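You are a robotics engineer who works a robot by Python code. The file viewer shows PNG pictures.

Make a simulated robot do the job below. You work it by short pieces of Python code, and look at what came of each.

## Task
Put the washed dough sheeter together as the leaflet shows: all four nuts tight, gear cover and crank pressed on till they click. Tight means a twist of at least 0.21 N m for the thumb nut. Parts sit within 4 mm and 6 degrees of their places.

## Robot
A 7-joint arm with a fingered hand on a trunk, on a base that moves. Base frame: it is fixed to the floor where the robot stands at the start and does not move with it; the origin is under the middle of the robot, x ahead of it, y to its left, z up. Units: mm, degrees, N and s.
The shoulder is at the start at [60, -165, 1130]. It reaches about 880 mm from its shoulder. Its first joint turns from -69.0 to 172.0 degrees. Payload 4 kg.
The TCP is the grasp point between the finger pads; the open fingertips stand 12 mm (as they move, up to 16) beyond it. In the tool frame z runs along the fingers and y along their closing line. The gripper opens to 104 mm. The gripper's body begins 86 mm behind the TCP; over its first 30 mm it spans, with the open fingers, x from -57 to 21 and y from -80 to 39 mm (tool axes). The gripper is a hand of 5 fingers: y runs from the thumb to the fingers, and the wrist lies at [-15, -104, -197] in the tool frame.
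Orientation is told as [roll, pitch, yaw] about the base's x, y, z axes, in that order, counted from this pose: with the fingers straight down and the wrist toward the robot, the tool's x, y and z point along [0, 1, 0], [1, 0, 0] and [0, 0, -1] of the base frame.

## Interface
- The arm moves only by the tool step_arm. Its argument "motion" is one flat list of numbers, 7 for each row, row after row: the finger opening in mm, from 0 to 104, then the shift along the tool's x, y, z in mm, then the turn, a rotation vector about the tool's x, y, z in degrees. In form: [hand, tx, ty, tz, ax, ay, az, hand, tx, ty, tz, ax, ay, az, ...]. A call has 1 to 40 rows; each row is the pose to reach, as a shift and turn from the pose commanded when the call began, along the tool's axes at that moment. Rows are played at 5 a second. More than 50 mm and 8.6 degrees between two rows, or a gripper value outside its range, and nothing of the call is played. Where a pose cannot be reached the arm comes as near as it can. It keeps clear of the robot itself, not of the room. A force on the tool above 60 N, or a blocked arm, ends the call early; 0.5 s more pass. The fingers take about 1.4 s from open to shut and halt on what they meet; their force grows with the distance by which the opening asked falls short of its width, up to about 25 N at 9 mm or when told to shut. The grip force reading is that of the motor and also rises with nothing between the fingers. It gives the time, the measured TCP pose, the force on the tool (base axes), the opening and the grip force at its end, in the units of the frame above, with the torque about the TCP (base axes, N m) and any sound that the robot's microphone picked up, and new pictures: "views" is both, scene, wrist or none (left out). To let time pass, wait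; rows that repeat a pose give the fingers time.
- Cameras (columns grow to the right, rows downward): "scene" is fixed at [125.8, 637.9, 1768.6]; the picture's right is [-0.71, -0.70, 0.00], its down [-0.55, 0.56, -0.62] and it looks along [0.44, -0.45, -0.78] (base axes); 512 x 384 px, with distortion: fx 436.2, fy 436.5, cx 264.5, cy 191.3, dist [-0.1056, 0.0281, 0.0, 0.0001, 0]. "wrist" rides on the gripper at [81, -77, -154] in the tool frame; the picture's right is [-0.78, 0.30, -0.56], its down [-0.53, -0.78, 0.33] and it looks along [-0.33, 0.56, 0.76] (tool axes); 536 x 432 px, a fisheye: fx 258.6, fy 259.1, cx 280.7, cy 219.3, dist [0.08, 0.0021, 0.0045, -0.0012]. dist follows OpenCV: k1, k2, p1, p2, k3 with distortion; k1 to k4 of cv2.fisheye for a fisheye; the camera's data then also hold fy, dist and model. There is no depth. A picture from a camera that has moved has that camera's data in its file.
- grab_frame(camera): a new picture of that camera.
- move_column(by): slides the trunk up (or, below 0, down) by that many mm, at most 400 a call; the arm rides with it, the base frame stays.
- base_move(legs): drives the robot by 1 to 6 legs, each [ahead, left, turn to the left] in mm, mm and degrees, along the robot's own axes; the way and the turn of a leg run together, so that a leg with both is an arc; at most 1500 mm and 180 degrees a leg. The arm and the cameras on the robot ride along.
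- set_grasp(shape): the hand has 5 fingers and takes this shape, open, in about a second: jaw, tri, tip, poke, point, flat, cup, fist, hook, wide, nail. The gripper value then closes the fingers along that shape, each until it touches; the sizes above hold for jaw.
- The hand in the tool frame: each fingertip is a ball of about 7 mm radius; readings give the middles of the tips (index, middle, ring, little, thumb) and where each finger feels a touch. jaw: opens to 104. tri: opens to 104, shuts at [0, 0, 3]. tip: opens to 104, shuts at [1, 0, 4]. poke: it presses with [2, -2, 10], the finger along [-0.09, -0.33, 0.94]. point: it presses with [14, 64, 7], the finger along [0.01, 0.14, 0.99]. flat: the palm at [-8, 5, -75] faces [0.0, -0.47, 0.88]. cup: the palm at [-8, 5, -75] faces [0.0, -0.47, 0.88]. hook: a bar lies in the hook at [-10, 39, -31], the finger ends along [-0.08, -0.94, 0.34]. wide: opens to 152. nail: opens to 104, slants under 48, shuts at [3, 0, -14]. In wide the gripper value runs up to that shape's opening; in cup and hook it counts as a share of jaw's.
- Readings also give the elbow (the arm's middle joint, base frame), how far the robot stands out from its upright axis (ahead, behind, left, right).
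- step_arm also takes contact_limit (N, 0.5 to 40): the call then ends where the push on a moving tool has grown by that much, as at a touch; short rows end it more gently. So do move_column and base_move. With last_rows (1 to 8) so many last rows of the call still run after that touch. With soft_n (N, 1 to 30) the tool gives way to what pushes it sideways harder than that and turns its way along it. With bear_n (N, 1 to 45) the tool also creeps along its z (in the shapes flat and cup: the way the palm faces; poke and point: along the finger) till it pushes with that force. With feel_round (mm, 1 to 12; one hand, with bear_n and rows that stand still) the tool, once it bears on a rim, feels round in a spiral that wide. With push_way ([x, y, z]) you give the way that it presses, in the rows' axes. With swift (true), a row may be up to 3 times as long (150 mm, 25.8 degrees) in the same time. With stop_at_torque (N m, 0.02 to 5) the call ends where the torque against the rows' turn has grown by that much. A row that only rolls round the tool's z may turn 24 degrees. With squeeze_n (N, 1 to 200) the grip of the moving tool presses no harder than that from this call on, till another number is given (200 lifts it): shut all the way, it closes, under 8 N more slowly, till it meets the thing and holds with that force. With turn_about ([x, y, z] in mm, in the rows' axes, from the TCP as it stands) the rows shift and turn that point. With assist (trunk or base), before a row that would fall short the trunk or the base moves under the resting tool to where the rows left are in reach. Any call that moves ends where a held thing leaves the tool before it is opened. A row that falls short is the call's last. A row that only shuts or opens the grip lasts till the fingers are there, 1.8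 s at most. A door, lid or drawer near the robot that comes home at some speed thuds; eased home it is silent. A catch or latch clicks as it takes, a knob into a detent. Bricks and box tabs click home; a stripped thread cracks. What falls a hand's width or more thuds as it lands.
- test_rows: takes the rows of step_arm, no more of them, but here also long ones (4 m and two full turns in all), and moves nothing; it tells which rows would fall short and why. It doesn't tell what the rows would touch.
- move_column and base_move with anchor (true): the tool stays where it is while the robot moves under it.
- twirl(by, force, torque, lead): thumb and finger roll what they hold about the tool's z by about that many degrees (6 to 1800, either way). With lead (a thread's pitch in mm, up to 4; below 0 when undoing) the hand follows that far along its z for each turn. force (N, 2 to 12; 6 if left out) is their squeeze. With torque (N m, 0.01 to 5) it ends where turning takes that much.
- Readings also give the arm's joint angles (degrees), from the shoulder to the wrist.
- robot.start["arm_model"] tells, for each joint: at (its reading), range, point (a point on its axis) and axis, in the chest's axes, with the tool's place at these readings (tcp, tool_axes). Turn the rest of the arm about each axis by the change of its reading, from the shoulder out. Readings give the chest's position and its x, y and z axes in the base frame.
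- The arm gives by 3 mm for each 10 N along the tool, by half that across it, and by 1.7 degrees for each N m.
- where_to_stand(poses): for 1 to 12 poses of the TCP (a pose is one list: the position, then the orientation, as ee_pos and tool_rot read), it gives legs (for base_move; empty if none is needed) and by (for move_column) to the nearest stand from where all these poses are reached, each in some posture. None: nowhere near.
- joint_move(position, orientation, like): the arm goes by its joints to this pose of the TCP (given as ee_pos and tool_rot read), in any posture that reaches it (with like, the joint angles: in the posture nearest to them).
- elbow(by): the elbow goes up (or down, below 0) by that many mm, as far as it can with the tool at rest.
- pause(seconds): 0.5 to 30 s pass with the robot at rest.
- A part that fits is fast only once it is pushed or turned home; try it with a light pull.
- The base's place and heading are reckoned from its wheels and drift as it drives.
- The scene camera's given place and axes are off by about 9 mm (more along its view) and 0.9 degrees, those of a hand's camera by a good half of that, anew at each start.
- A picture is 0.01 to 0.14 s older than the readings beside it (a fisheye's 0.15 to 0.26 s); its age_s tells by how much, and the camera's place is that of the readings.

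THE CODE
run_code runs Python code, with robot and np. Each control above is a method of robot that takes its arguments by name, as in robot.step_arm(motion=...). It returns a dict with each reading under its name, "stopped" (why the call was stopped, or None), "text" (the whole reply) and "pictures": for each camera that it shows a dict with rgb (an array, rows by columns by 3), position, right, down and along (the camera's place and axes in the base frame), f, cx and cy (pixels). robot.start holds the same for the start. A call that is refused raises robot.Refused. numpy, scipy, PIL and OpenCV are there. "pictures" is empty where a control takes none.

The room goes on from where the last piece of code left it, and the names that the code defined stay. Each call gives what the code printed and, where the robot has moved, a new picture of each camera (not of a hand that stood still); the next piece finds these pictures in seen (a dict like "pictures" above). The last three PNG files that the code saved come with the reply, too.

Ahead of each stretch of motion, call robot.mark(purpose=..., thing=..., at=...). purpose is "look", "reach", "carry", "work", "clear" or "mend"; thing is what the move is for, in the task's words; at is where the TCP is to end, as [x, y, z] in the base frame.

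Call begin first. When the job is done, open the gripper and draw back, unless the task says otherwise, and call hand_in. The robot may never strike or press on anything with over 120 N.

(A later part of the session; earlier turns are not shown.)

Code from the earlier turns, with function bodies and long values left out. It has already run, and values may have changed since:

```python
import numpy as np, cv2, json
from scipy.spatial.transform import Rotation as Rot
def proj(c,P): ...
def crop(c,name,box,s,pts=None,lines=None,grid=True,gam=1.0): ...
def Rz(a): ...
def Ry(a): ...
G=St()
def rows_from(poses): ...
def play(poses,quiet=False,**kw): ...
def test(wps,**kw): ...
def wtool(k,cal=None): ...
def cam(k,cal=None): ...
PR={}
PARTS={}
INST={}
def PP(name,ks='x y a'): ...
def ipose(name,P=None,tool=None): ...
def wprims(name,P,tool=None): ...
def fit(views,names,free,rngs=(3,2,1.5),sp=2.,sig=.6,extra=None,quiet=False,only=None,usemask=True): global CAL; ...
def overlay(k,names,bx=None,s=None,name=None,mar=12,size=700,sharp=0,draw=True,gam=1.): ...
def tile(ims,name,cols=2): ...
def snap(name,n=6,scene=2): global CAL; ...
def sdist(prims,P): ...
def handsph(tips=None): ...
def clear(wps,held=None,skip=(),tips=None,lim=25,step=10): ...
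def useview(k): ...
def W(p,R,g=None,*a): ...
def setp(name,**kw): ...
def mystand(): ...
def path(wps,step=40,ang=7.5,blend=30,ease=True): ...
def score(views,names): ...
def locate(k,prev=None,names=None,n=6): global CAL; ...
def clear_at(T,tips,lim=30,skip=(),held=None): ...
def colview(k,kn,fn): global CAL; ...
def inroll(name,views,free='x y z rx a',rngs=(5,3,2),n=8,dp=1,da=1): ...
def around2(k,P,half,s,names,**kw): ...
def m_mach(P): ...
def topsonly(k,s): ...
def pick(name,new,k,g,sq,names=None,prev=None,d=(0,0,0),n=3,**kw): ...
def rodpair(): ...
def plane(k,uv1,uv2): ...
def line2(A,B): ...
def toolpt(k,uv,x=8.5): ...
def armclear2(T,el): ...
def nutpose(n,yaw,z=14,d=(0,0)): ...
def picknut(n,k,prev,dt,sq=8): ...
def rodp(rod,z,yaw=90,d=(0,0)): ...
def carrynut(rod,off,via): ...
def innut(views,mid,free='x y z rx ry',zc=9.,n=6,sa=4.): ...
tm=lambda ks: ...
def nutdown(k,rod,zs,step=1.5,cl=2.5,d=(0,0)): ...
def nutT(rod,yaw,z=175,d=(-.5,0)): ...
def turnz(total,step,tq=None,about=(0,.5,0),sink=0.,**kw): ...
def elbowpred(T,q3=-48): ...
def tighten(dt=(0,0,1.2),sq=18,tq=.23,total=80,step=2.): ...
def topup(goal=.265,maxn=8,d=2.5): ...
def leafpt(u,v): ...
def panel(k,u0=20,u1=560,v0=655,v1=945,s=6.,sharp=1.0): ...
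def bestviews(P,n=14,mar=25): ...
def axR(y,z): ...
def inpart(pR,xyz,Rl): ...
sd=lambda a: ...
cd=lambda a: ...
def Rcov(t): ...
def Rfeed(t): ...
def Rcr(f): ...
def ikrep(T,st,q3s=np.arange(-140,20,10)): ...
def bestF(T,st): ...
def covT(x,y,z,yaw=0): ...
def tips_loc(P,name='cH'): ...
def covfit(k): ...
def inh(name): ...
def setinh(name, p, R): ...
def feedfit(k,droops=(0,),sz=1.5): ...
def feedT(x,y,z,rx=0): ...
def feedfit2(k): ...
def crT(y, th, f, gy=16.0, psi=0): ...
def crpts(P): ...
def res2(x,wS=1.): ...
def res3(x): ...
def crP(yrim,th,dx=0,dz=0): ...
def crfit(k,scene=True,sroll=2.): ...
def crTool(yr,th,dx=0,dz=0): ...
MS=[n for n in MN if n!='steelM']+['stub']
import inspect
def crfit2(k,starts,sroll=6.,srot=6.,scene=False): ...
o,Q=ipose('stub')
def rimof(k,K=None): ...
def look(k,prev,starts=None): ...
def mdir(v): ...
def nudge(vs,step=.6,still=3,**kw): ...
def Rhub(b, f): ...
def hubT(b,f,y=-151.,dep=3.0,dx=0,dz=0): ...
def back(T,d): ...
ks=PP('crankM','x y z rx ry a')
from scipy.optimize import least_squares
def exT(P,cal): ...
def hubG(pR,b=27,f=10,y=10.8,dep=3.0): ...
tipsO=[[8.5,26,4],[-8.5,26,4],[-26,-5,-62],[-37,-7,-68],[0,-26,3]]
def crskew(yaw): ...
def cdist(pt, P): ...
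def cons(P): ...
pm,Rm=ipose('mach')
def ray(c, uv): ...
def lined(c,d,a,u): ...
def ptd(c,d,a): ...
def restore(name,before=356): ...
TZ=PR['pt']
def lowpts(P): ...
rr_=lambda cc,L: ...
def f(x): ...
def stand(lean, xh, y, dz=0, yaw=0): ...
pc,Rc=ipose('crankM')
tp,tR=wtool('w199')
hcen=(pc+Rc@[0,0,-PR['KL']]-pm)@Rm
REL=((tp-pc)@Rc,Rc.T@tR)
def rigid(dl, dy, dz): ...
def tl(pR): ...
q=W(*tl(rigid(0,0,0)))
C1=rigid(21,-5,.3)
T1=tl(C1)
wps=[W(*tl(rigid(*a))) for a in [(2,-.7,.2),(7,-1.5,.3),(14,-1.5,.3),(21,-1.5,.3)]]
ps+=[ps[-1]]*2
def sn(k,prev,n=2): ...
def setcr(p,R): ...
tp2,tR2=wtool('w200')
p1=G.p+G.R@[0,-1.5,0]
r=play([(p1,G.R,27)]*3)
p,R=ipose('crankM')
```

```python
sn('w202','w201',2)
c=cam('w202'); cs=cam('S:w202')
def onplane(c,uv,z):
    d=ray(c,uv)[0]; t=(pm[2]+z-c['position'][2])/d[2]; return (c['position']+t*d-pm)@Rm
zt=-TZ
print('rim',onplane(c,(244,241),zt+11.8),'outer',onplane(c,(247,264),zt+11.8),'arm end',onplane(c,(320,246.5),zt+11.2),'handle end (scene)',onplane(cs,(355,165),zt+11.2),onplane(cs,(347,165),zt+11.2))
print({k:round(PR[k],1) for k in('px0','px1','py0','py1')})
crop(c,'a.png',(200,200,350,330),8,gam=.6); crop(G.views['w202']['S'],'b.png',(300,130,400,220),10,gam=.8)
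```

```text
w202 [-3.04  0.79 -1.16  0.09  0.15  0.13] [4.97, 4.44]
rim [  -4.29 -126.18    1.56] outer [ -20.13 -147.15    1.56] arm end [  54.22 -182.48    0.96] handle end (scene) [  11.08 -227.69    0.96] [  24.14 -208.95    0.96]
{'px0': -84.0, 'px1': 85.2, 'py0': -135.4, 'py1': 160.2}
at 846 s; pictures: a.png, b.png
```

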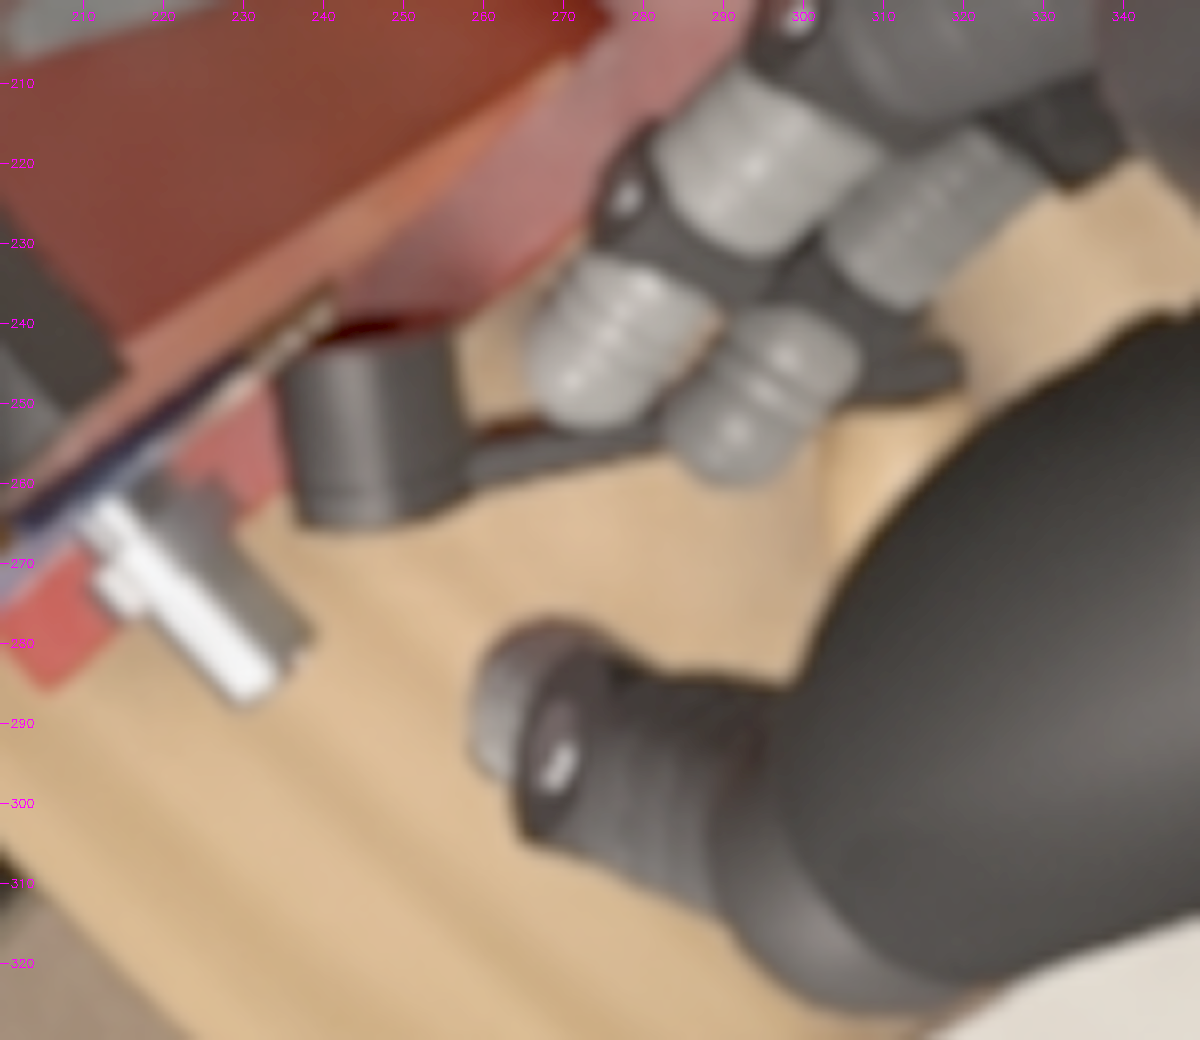

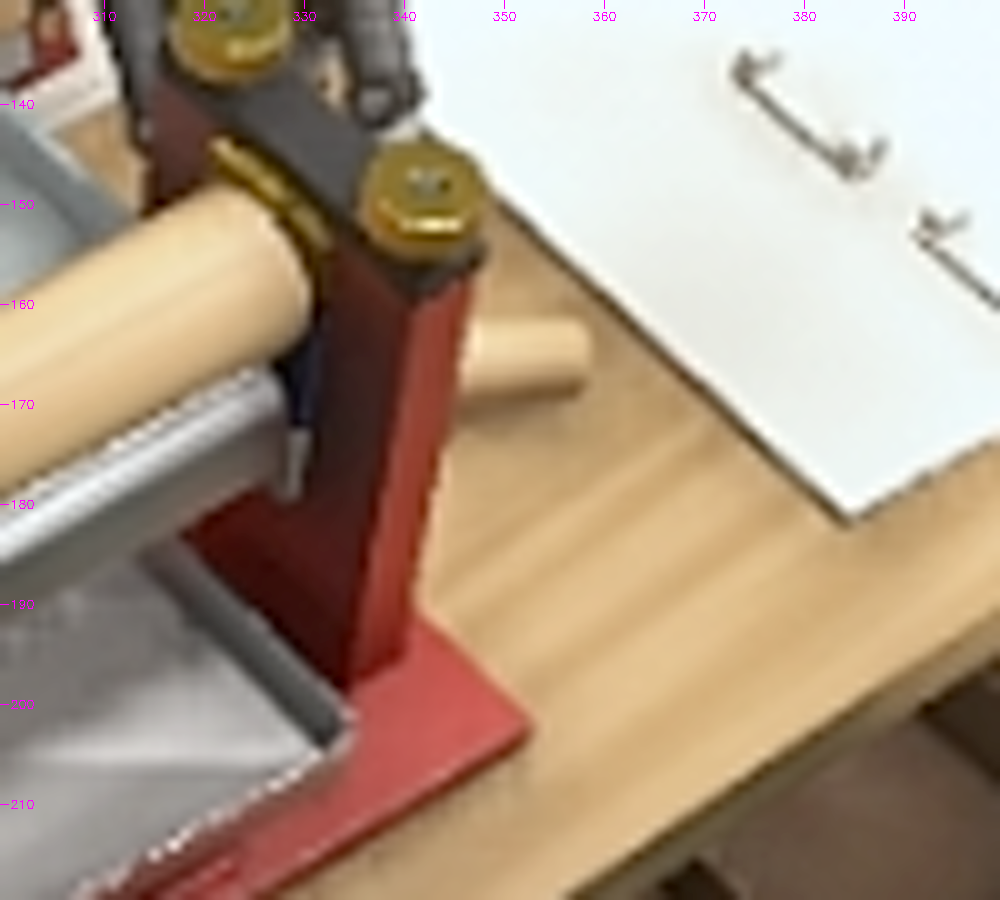

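```python
def exT(P,cal):
    lp=lowpts(P); return [lp.min()/.7]
def f(x):
    P=dict(PR); P.update(zip(ks,x)); p,R=ipose('crankM',P)
    q=proj(c,p+np.array([[0,P['Khl'],0],[0,0,0],[0,3.4,-P['KL']-P['Ke']]])@R.T); qs=proj(cs,p+np.array([[0,-62,-P['KL']],[0,-30,-P['KL']]])@R.T)
    return np.r_[q[0]-[245,241],q[1]-[247,262.5],q[2]-[319,247.5],(qs[0]-[357.5,165.2])/1.5,(qs[1,1]-165.3)/1.5,exT(P,None)]
s=least_squares(f,[-12,-150,11,0,-82,-33]); print(s.x.round(1),s.fun.round(1))
PR.update(zip(ks,map(float,s.x)))
fit(['w202','S:w202'],['crankM'],ks,rngs=(3,2,1.5),extra=exT,sp=1.)
p,R=ipose('crankM'); print('rim',(p+R@[0,PR['Khl'],0]-pm)@Rm,'axis',R[:,1]@Q,'arm',R[:,2]@Q,lowpts(PR), 'grip point',(p+R@[0,-45,-PR['KL']]-pm)@Rm)
tile([overlay('w202',['stub','crankM'],bx=(205,215,345,305),s=7,draw=True,gam=.6),overlay('S:w202',['stub','crankM'],bx=(315,140,385,190),s=12,gam=.7)],'a.png',1)
```

```text
[  -3.1 -144.1   32.8   -0.   -62.9  -38.4] [-0.2 -0.2  0.1  0.1 -0.   0.2 -0.4  0.1 -0.3 -0.1]
crankM.x=-4.78(1.05) crankM.y=-144.23(0.27) crankM.z=28.15(2.28) crankM.rx=-0.29(3.13) crankM.ry=-66.77(2.04) crankM.a=-35.67(3.28)
{'w202': (279, 0.5), 'S:w202': (35, 0.82)}
rim [   8.03 -126.55   28.11] axis [ 0.59  0.81 -0.  ] arm [-0.74  0.54  0.39] [-0.4  -0.29] grip point [  20.79 -218.4     0.67]
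at 846 s; pictures: a.png
```

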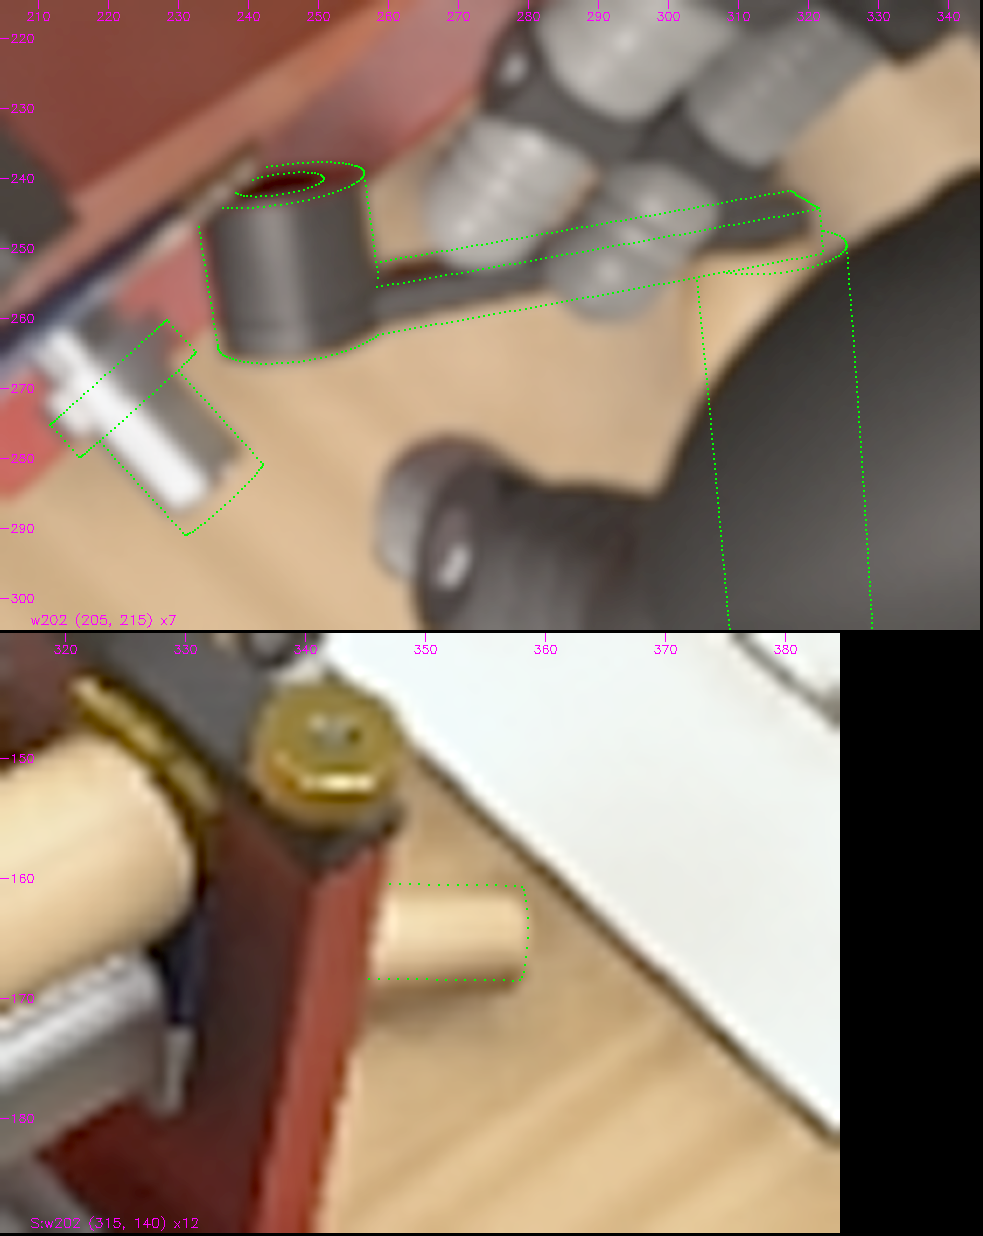

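```python
fit(['w200','w201','w202'],['stub'],['stub.y'],rngs=(4,3,2),sp=1.)
print([round(PR[a],2) for a in PP('steelM','x y z rx ry a')],[round(PR[a],2) for a in PP('woodM','x y z rx ry a')])
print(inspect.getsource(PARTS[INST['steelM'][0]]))
useview('w202')
def hanG(pR,b,f,y=-45,dep=3.0):
    # grip on the handle; b: back-lean in the world, about the handle's axis
    p,R=pR; u=R[:,1].copy(); u[2]=0; u/=np.linalg.norm(u); Rw=np.c_[np.cross(u,[0,0,1]),u,[0,0,1]]
    Rt=Rw@Rhub(b,f); return p+R@[0,y,-PR['KL']]-Rt@[0,0,dep],Rt
for b in (-10,0,10,20,30):
    print(b,[round(bestF(hanG(ipose('crankM'),b,f),mystand())[0]) for f in (-5,5,15,25)])
for b,f in ((10,5),(20,5),(20,15)):
    T=hanG(ipose('crankM'),b,f); clear_at(T,tipsO,lim=25)
```

```text
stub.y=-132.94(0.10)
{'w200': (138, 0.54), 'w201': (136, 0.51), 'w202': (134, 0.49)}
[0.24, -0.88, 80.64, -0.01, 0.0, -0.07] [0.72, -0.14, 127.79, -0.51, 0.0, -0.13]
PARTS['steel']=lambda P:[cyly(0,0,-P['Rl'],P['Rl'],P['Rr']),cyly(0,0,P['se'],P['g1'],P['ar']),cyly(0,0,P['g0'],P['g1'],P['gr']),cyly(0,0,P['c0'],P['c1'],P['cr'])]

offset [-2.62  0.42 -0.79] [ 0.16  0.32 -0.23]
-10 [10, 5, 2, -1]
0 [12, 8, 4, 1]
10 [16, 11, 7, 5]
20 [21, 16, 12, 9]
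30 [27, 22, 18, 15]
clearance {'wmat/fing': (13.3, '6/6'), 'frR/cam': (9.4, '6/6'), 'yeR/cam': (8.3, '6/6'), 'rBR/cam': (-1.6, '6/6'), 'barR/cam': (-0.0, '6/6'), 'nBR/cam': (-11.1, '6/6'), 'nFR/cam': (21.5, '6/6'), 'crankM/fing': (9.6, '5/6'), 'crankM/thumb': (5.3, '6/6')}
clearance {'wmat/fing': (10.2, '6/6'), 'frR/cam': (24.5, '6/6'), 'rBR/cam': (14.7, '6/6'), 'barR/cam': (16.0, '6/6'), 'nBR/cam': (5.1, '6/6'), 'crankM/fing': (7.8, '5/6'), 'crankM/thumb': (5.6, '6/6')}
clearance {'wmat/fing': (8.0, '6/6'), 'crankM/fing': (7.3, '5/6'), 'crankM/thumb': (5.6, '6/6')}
at 846 s; pictures: none, as the robot has not moved
```

```python
PR['steelM.y']+=PR['stub.y']+134.96
o,Q=ipose('stub')
TG=hanG(ipose('crankM'),15,18,-44,3.0)
print(bestF(TG,mystand())[0],bestF(back(TG,28),mystand())[0])
Tm=(back(TG,45)[0]+Rm@[12,8,10],back(TG,45)[1])
wps=[W(*back(TG,28),42,25)]
clear(wps,tips=tipsO,lim=25,step=6); test(wps+[W(*TG)])
clear_at(TG,tipsO,lim=25)
```

```text
8.811626332991892 7.730702150875686
clearance {'wmat/fing': (19.3, '24/24'), 'frR/fing': (17.6, '1/24'), 'steelM/thumb': (23.7, '2/24'), 'crankM/fing': (18.0, '19/24'), 'crankM/thumb': (18.1, '24/24')}
every row is in reach
fingertips at the last pose, as now bent (base frame): [[577.0, -130.0, 832.0], [565.0, -141.0, 826.0], [532.0, -159.0, 890.0], [522.0, -167.0, 891.0], [545.0, -108.0, 841.0]]
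clearance {'wmat/fing': (9.7, '6/6'), 'crankM/fing': (8.2, '5/6'), 'crankM/thumb': (5.5, '6/6')}
at 846 s; pictures: scene, wrist
```

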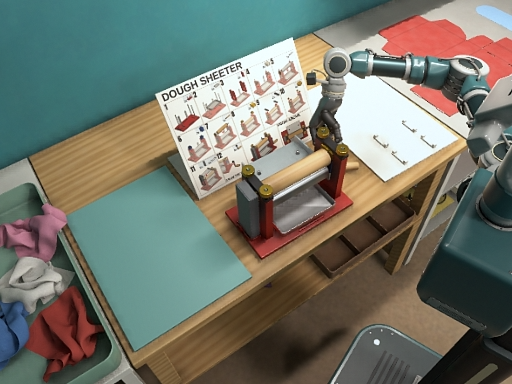

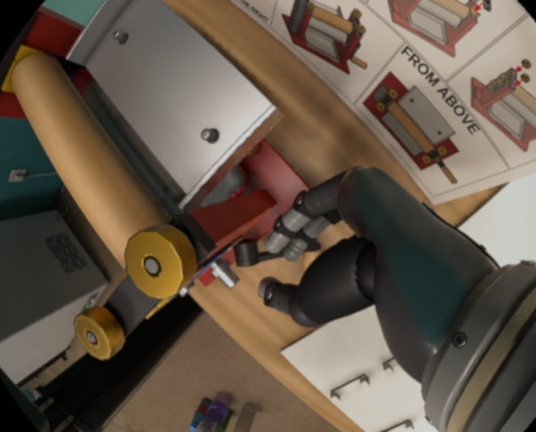

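```python
ms=np.array(mystand()); print(ms)
hs=handsph(tipsO)
def camclear(T):
    s=hs['cam']; P=T[0]+s[:,:3]@T[1].T
    return min((sdist(wprims(n,PR),P)-s[:,3]).min() for n in ('nBR','nFR','barR','frR','rBR','rFR','yeR','feedM'))
for b in (-5,0,5,8):
    for f in (10,15,20,25):
        T=hanG(ipose('crankM'),b,f,-45,4.0)
        zo=[(T[0]+T[1]@t)[2]-(pm[2]-TZ) for t in ([8,24,4],[-9.3,24,4.5],[0,-24,3])]; zc=[(T[0]+T[1]@t)[2]-(pm[2]-TZ) for t in ([8,16,4],[-8.5,16,4.3],[0,-17,3])]
        print(b,f,'cam',round(camclear(T)),'tips open',np.round(zo,1),'shut',np.round(zc,1),'ik',[round(bestF(T,ms+[0,0,0,dz])[0]) for dz in (-80,-40,0,40,80)])
```

```text
[ 110.95   73.73    9.78 1125.7 ]
-5 10 cam -28 tips open [14.4 10.9  9.8] shut [13.7 10.5 10.4] ik [0, 2, 4, 8, 12]
-5 15 cam -21 tips open [15.1 10.1  9.8] shut [14.4  9.8 10.4] ik [-1, -1, 2, 6, 11]
-5 20 cam -7 tips open [15.7  9.4  9.8] shut [15.   9.1 10.4] ik [-1, -1, 1, 5, 10]
-5 25 cam 9 tips open [16.4  8.6  9.7] shut [15.7  8.5 10.3] ik [-1, -1, 0, 4, 10]
0 10 cam -13 tips open [12.3  8.8 11.9] shut [12.3  9.1 11.9] ik [2, 3, 5, 9, 13]
0 15 cam -8 tips open [13.   8.  11.9] shut [13.   8.4 11.9] ik [0, 1, 4, 7, 11]
0 20 cam 3 tips open [13.6  7.3 11.9] shut [13.6  7.7 11.9] ik [-1, -1, 2, 6, 10]
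0 25 cam 16 tips open [14.3  6.5 11.8] shut [14.3  7.  11.8] ik [-1, -1, 1, 5, 10]
5 10 cam 2 tips open [10.2  6.7 14. ] shut [10.9  7.8 13.4] ik [4, 5, 7, 10, 14]
5 15 cam 8 tips open [10.9  5.9 14. ] shut [11.6  7.  13.4] ik [2, 3, 5, 8, 12]
5 20 cam 16 tips open [11.5  5.2 13.9] shut [12.2  6.3 13.3] ik [0, 1, 4, 7, 11]
5 25 cam 27 tips open [12.2  4.5 13.9] shut [12.9  5.7 13.3] ik [-1, 0, 3, 6, 11]
8 10 cam 6 tips open [ 8.9  5.5 15.2] shut [10.1  6.9 14.3] ik [6, 7, 8, 11, 15]
8 15 cam 18 tips open [ 9.6  4.7 15.2] shut [10.7  6.2 14.2] ik [4, 5, 6, 9, 13]
8 20 cam 25 tips open [10.3  4.  15.2] shut [11.4  5.5 14.2] ik [2, 3, 5, 8, 12]
8 25 cam 35 tips open [10.9  3.2 15.1] shut [12.   4.9 14.2] ik [-1, 1, 4, 7, 11]
at 846 s; pictures: none, as the robot has not moved
```

```python
GB,GF,GY,GD=4,16,-46.5,3.6
TG=hanG(ipose('crankM'),GB,GF,GY,GD); print('cam',camclear(TG),camclear(back(TG,24)))
wps=[W(*back(TG,24),36,25)]
clear(wps,tips=tipsO,lim=25,step=6)
ps=path(wps,step=25,ang=7.5,ease=True)
tt=robot.test_rows(motion=rows_from(ps+path([W(*TG)],step=400,ang=180,ease=False)[-1:]))['text']; print(tt)
if 'every row is in reach' in tt:
    robot.mark(purpose='mend',thing='crank',at=[float(v) for v in wps[-1][0]])
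    r=play(ps+[ps[-1]])
    sn('w203','w202',3)
    fit(['w202','w203','S:w202'],['crankM'],ks,rngs=(4,3,2,1.5),extra=exT,sp=1.)
    p,R=ipose('crankM'); print('rim',(p+R@[0,PR['Khl'],0]-pm)@Rm,'axis',R[:,1]@Q,'arm',R[:,2]@Q,lowpts(PR))
    tile([overlay('w203',['crankM'],s=7,gam=.7),overlay('w203',['crankM'],s=7,gam=.7,draw=False)],'a.png',1)
```

```text
cam 6.507373568988736 23.36908393858662
clearance {'wmat/fing': (22.6, '26/26'), 'frR/fing': (17.2, '1/26'), 'steelM/thumb': (22.8, '3/26'), 'nFR/cam': (23.9, '26/26'), 'crankM/fing': (17.1, '26/26'), 'crankM/thumb': (15.5, '26/26')}
every row is in reach
fingertips at the last pose, as now bent (base frame): [[575.0, -132.0, 836.0], [563.0, -144.0, 830.0], [524.0, -152.0, 893.0], [514.0, -160.0, 894.0], [542.0, -109.0, 837.0]]
time_s:848.9 | ee_pos:[551.3, -130.6, 862.6] | tool_rot:[16.1, 3.8, -47.1] | ft_force:[-0.5, 0.0, -0.1] | torque:[-0.01, -0.01, 0.0] | finger_gap:36.3 | grip_force:0.0 | joint angles:[67.2, 82.9, -83.7, 141.2, 39.0, -86.2, 125.9]   {"joints allow a turn about the tool's z of": [60.0, -70.0]}
w203 [-1.2   0.17 -1.3   0.19  0.09  0.26] [5.33, 4.94, 3.39]
crankM.x=-5.78(0.21) crankM.y=-144.34(0.17) crankM.z=26.12(0.50) crankM.rx=0.03(1.51) crankM.ry=-67.25(0.69) crankM.a=-36.03(1.60)
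{'w202': (268, 0.44), 'w203': (361, 0.64), 'S:w202': (35, 0.65)}
rim [   7.05 -126.68   26.13] axis [0.59 0.81 0.  ] arm [-0.75  0.54  0.39] [-1.9  -1.91]
at 849 s; pictures: scene, wrist, a.png
```

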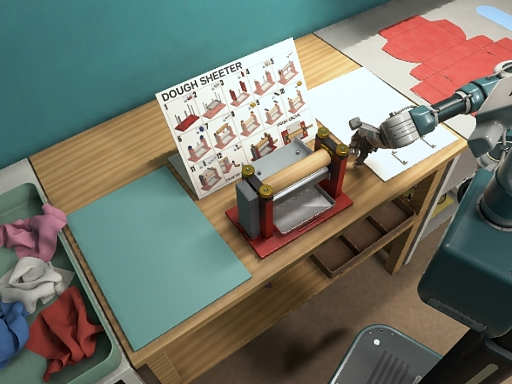

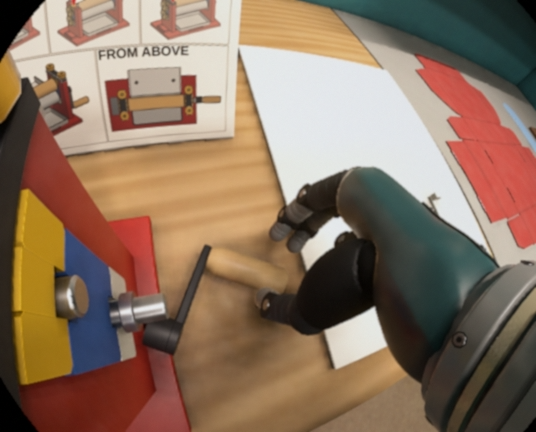

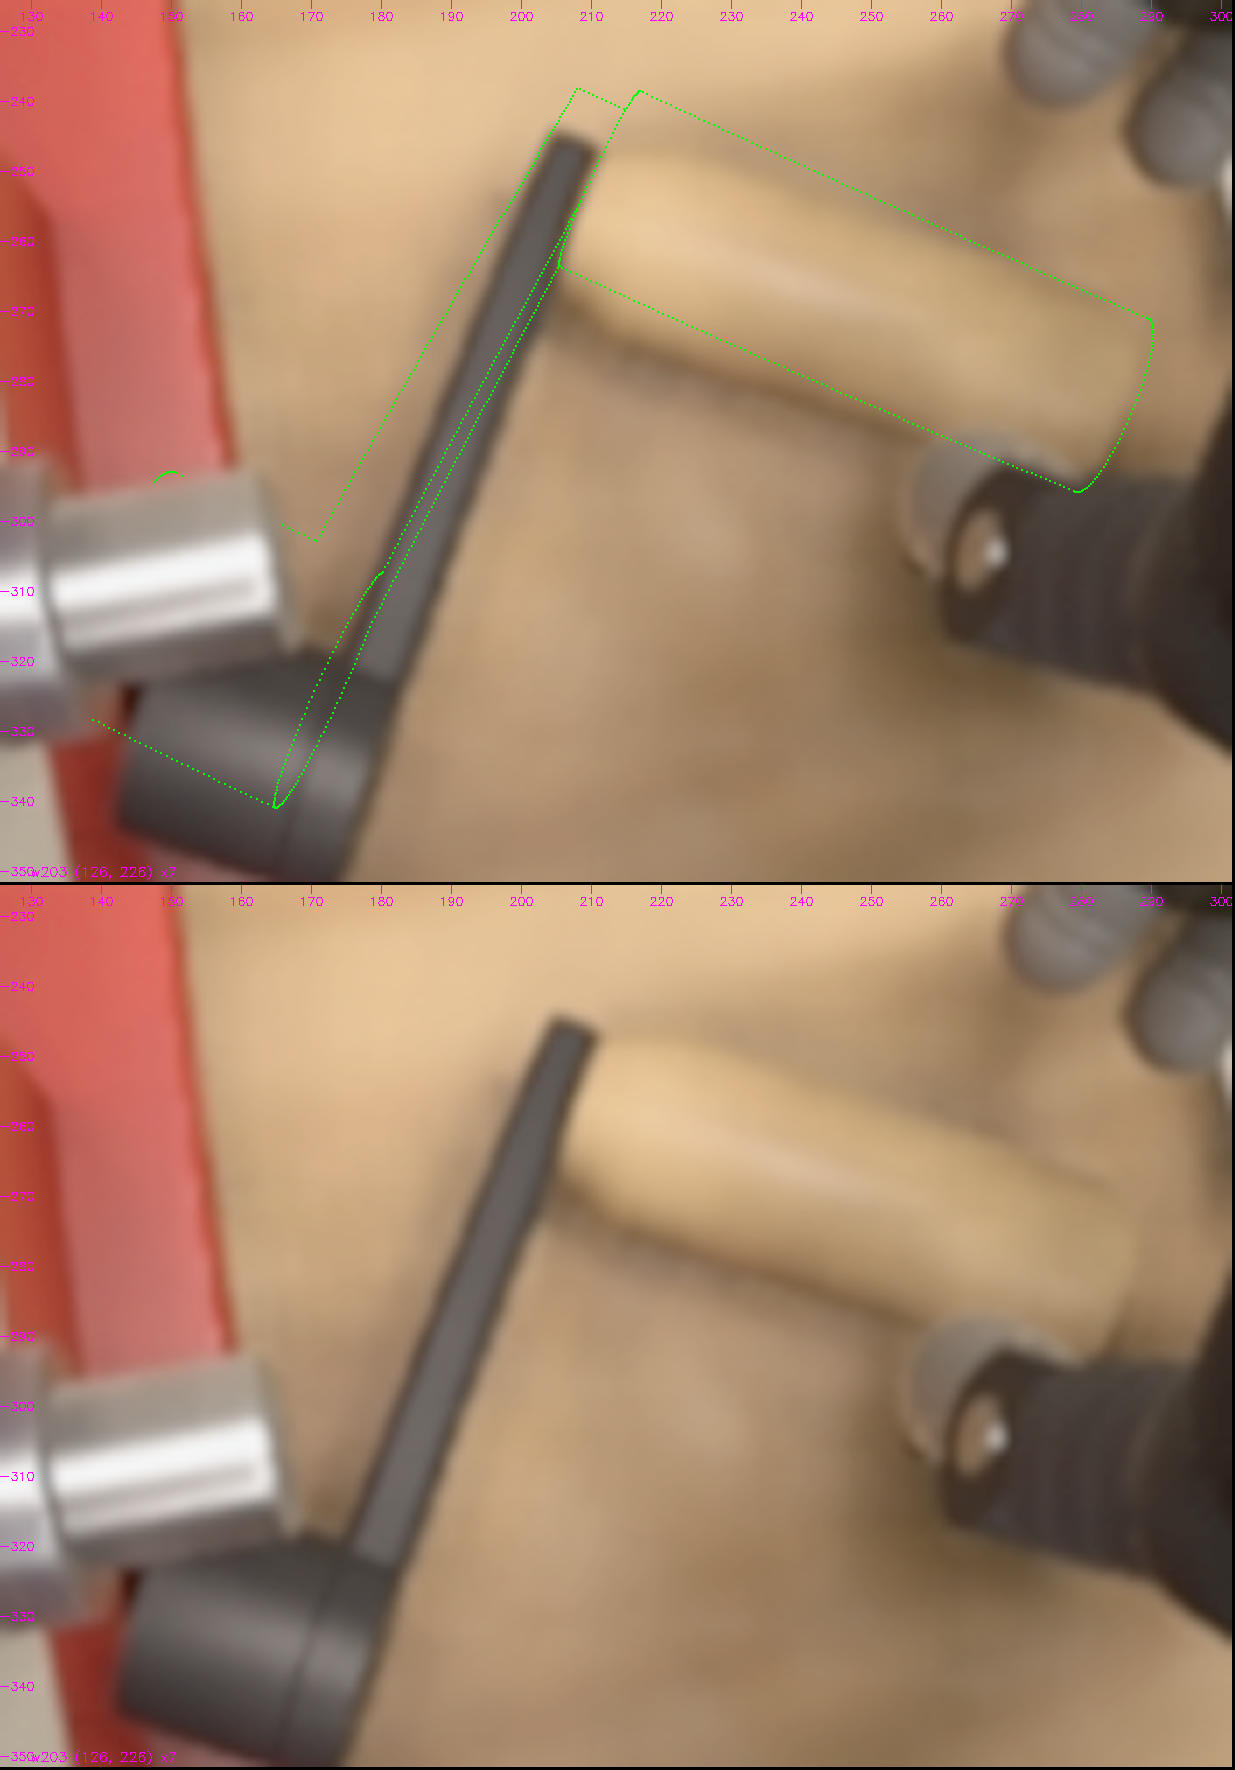

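```python
c3=cam('w203'); c2=cam('w202')
def f(x):
    P=dict(PR); P.update(zip(ks,x)); p,R=ipose('crankM',P)
    L=np.array([[0,P['Khl'],0],[0,0,0],[0,3.4,-P['KL']-P['Ke']],[0,-55,-P['KL']]])
    q=proj(c2,p+L@R.T); q3=proj(c3,p+L@R.T)
    return np.r_[q[0]-[245,241],q[1]-[247,262.5],q[2]-[319,247.5],q3[0]-[149,327],q3[1]-[177.5,337],(q3[2]-[208,247])/2,(q3[3]-[274,278])/[3,1]]
s=least_squares(f,[-12,-150,11,0,-82,-33]); print(s.x.round(1),s.fun.round(1))
PR.update(zip(ks,map(float,s.x)))
fit(['w202','w203'],['crankM'],ks,rngs=(4,3,2,1.5),sp=1.)
p,R=ipose('crankM'); print('rim',(p+R@[0,PR['Khl'],0]-pm)@Rm,'axis',R[:,1]@Q,'arm',R[:,2]@Q,lowpts(PR),'grip point',(p+R@[0,-45,-PR['KL']]-pm)@Rm)
tile([overlay('w203',['crankM'],s=6,gam=.7),overlay('w202',['crankM'],bx=(205,215,345,305),s=7,gam=.7)],'a.png',1)
```

```text
[ -14.7 -144.6    7.   -15.9  -81.7  -16.7] [-1.5  0.4  0.3 -1.5 -1.7 -0.   0.6 -1.2  0.5  0.1  1.1  0.2  0.  -0.4]
crankM.x=-15.71(0.15) crankM.y=-144.60(0.14) crankM.z=8.85(0.63) crankM.rx=-1.92(2.99) crankM.ry=-79.28(0.71) crankM.a=-28.86(3.01)
{'w202': (222, 0.63), 'w203': (558, 0.28)}
rim [  -4.55 -125.84    8.71] axis [ 0.51  0.86 -0.01] arm [-0.84  0.5   0.19] [-5.1  -4.77] grip point [  20.27 -218.45   -3.87]
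at 849 s; pictures: a.png
```

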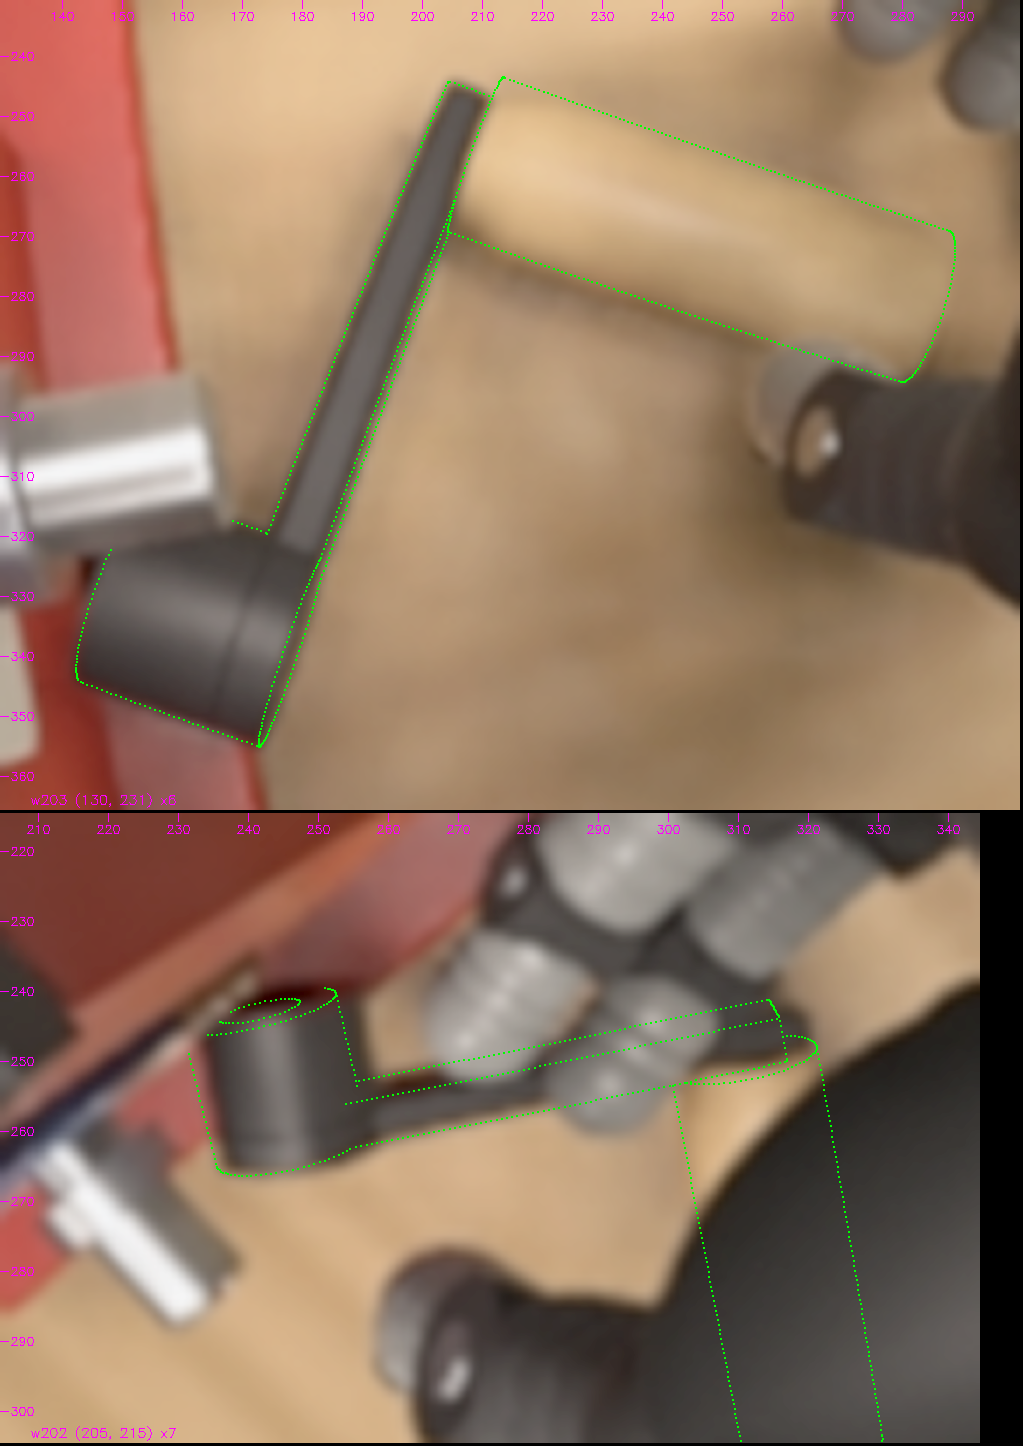

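```python
res=[]
for z0 in (11.8,13.5,15):
    def ex2(P,cal):
        p,R=ipose('crankM',P); return [lowpts(P).min()/.5,(((p+R@[0,18,0]-pm)@Rm)[2]-z0)/.3]
    fit(['w203'],['crankM'],ks,rngs=(3,2,1.5),extra=ex2,sp=1.,quiet=True)
    fit(['w202','w203'],['crankM'],ks,rngs=(2.5,2,1.5),extra=lambda P,cal:[lowpts(P).min()/1.5],sp=1.)
    res.append((score(['w202','w203'],['crankM']),[PR[a] for a in ks])); print(res[-1][0],lowpts(PR))
PR.update(zip(ks,max(res,key=lambda a:a[0])[1]))
p,R=ipose('crankM'); print('rim',(p+R@[0,PR['Khl'],0]-pm)@Rm,'axis',R[:,1]@Q,'arm',R[:,2]@Q,lowpts(PR),'grip point',(p+R@[0,-45,-PR['KL']]-pm)@Rm)
tile([overlay('w203',['crankM'],s=6,gam=.7),overlay('w202',['crankM'],bx=(205,215,345,305),s=7,gam=.7)],'a.png',1)
```

```text
crankM.x=-15.78(0.14) crankM.y=-144.56(0.14) crankM.z=9.19(0.65) crankM.rx=0.04(2.99) crankM.ry=-79.58(0.69) crankM.a=-30.86(3.00)
{'w202': (214, 0.61), 'w203': (560, 0.24)}
4.7358747 [-4.44 -4.44]
crankM.x=-15.75(0.13) crankM.y=-144.68(0.14) crankM.z=9.95(0.67) crankM.rx=-0.63(2.84) crankM.ry=-78.93(0.69) crankM.a=-30.11(2.86)
{'w202': (202, 0.68), 'w203': (567, 0.23)}
4.739671 [-4.45 -4.33]
crankM.x=-15.74(0.13) crankM.y=-144.74(0.15) crankM.z=10.36(0.69) crankM.rx=0.39(2.71) crankM.ry=-78.68(0.69) crankM.a=-31.09(2.72)
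{'w202': (205, 0.77), 'w203': (566, 0.24)}
4.7425156 [-4.36 -4.43]
rim [  -4.6  -125.97   10.39] axis [0.51 0.86 0.  ] arm [-0.84  0.5   0.2 ] [-4.36 -4.43] grip point [  20.21 -218.42   -3.42]
at 849 s; pictures: a.png
```

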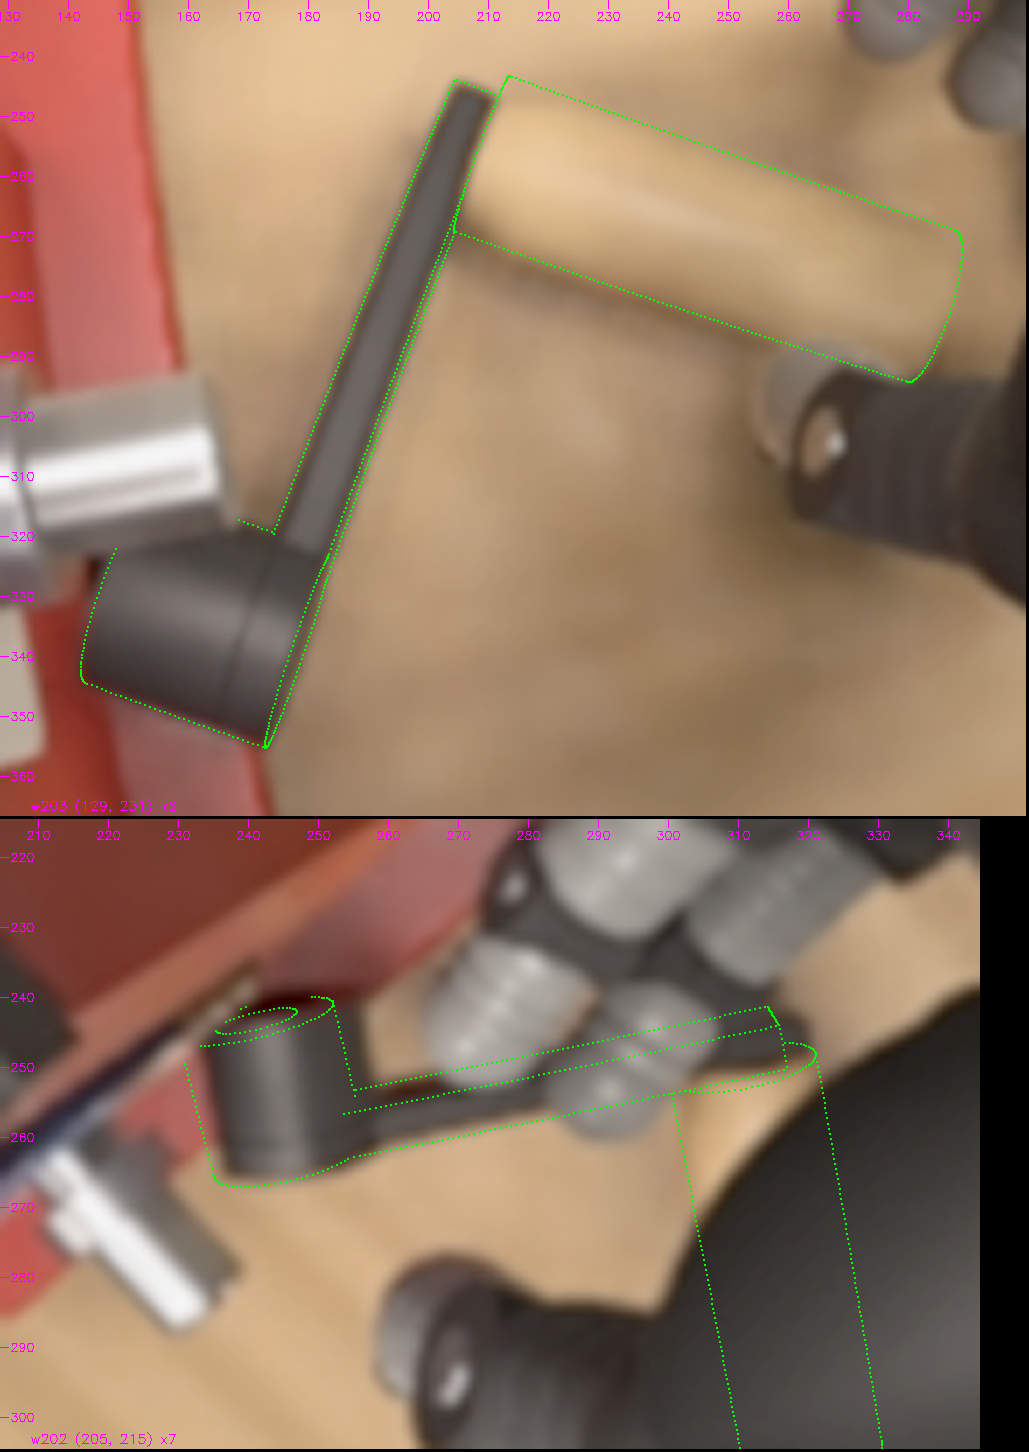

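```python
print(INST['wmat'],INST['gmat'],ipose('wmat')[0],PR['mt'],[ (n,INST[n]) for n in INST if INST[n][1] is None][:12])
par=INST['wmat'][1]
if par: print([PR[a] for a in PP(par,'x y z rx ry a')])
# free triangulation with starts at several depths along the w203 ray
base=[PR[a] for a in ks]; p,R=ipose('crankM'); cen=p+R@[0,-10,-35]; d=cen-c3['position']; d/=np.linalg.norm(d); print(d@Rm)
for s_ in (-4,0,4,8):
    setcr(p+s_*d,R); fit(['w203'],['crankM'],ks,rngs=(2,),extra=lambda P,cal:[(ipose('crankM',P)[0]-p-s_*d)@d/.2,((ipose('crankM',P)[1]-R)[2,2])/.003],sp=1.,quiet=True)
    print(s_,np.round([PR[a] for a in ks],1),round(float(score(['w202'],['crankM'])),2),round(float(score(['w203'],['crankM'])),2),lowpts(PR).round(1))
PR.update(zip(ks,base))
crop(c3,'a.png',(100,200,330,432),5,gam=.7); crop(G.views['w203']['S'],'b.png',(300,130,400,220),10,gam=.8)
```

```text
('wmat', 'tab') ('gmat', 'tab') [ 635.97 -344.21  828.2 ] 3 [('mach', ('mach', None)), ('leaf', ('leaf', None)), ('wood', ('wood', None)), ('steel', ('steel', None)), ('tab', ('none', None)), ('steelg', ('steel', None))]
[0.0, 0.0, 828.2, 0.0, 0.0, 0.0]
[ 0.12 -0.06 -0.99]
-4 [ -16.  -145.    14.2   10.4  -78.3  -41.2] 3.2 4.9 [-0.9 -2.9]
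0 [ -15.8 -144.8   10.3    1.2  -78.6  -31.9] 4.25 5.03 [-4.4 -4.6]
4 [ -15.3 -144.7    6.5   -8.6  -78.7  -22.1] 4.58 4.78 [-7.9 -6.3]
8 [ -13.9 -145.2    2.6   -1.5  -78.7  -29.1] 3.94 4.6 [-12.1 -11.8]
at 849 s; pictures: a.png, b.png
```

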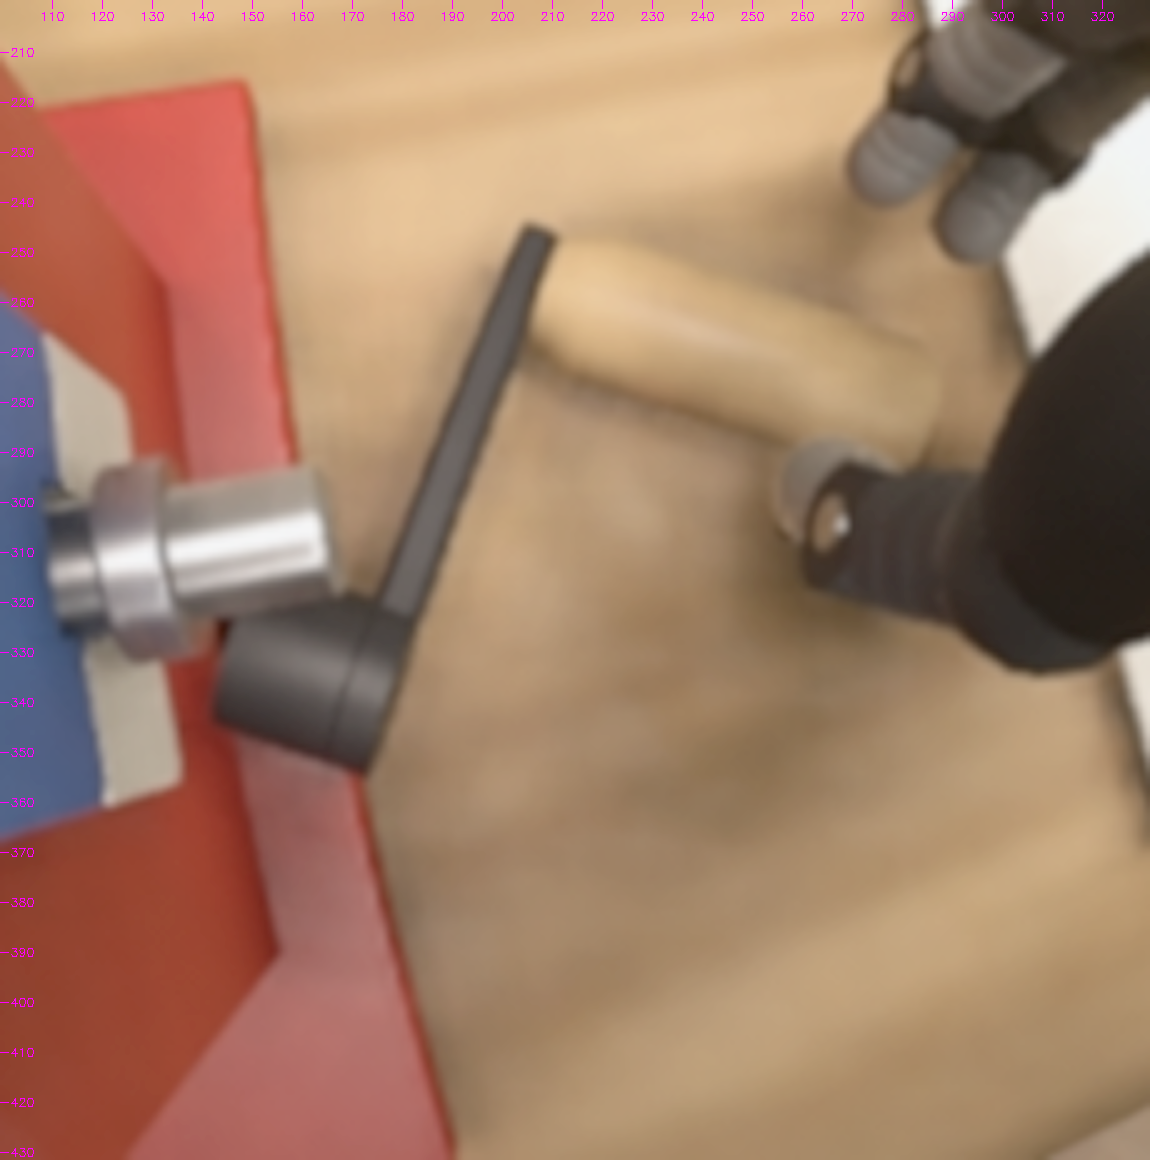

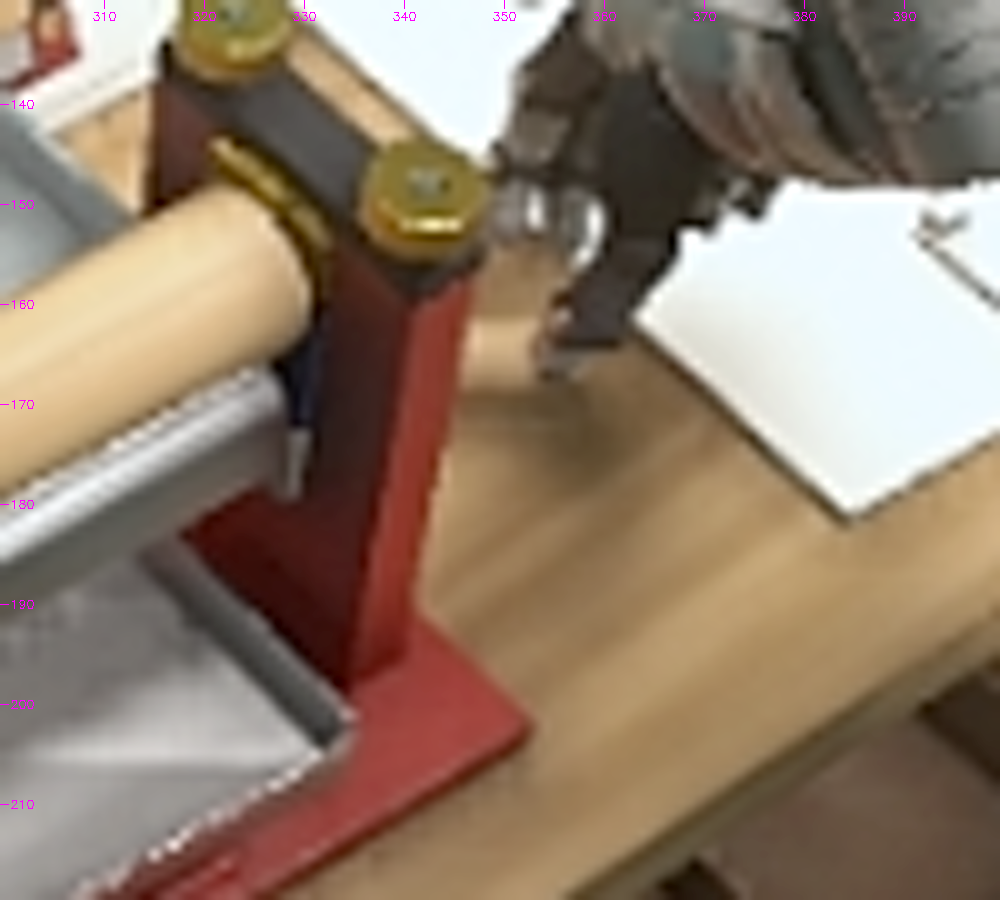

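```python
def ex2(P,cal):
    p,R=ipose('crankM',P); lp=lowpts(P); return [(lp[0]+.8)/.15,(lp[1]+.8)/.15,(((p+R@[0,18,0]-pm)@Rm)[2]-11.6)/.3]
fit(['w203'],['crankM'],ks,rngs=(3,2,1.5),extra=ex2,sp=1.)
p,R=ipose('crankM'); print('axis',R[:,1]@Q,'arm',R[:,2]@Q,lowpts(PR),'grip point',(p+R@[0,-45,-PR['KL']]-pm)@Rm)
useview('w203')
TG=hanG(ipose('crankM'),4,16,-45.5,3.6); print('cam',camclear(TG))
wps=[W(*back(TG,10),36,7),W(*TG,36,2.5)]
clear(wps,tips=[[8.5,25,4],[-9,25,4],[-26,-5,-62],[-37,-7,-68],[0,-25,3]],lim=15,step=3)
ps=path(wps,step=8,ang=3,blend=0,ease=False); print(len(ps), robot.test_rows(motion=rows_from(ps))['text'])
```

```text
crankM.x=-16.50(0.18) crankM.y=-144.38(0.13) crankM.z=11.61(0.30) crankM.rx=-0.11(1.29) crankM.ry=-80.55(0.30) crankM.a=-30.89(1.32)
{'w203': (519, 0.35)}
axis [ 0.52  0.86 -0.  ] arm [-0.85  0.51  0.16] [-0.85 -0.83] grip point [  19.42 -218.47    0.16]
offset [-1.94  0.77 -0.94] [ 0.33  0.25 -0.13]
cam 6.176766606207664
clearance {'wmat/fing': (13.9, '7/7'), 'nFR/cam': (6.2, '7/7'), 'crankM/fing': (8.7, '6/7'), 'crankM/thumb': (4.4, '7/7')}
7 every row is in reach
fingertips at the last pose, as now bent (base frame): [[579.0, -134.0, 836.0], [567.0, -146.0, 831.0], [525.0, -151.0, 886.0], [515.0, -160.0, 888.0], [536.0, -106.0, 837.0]]
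at 849 s; pictures: scene, wrist
```

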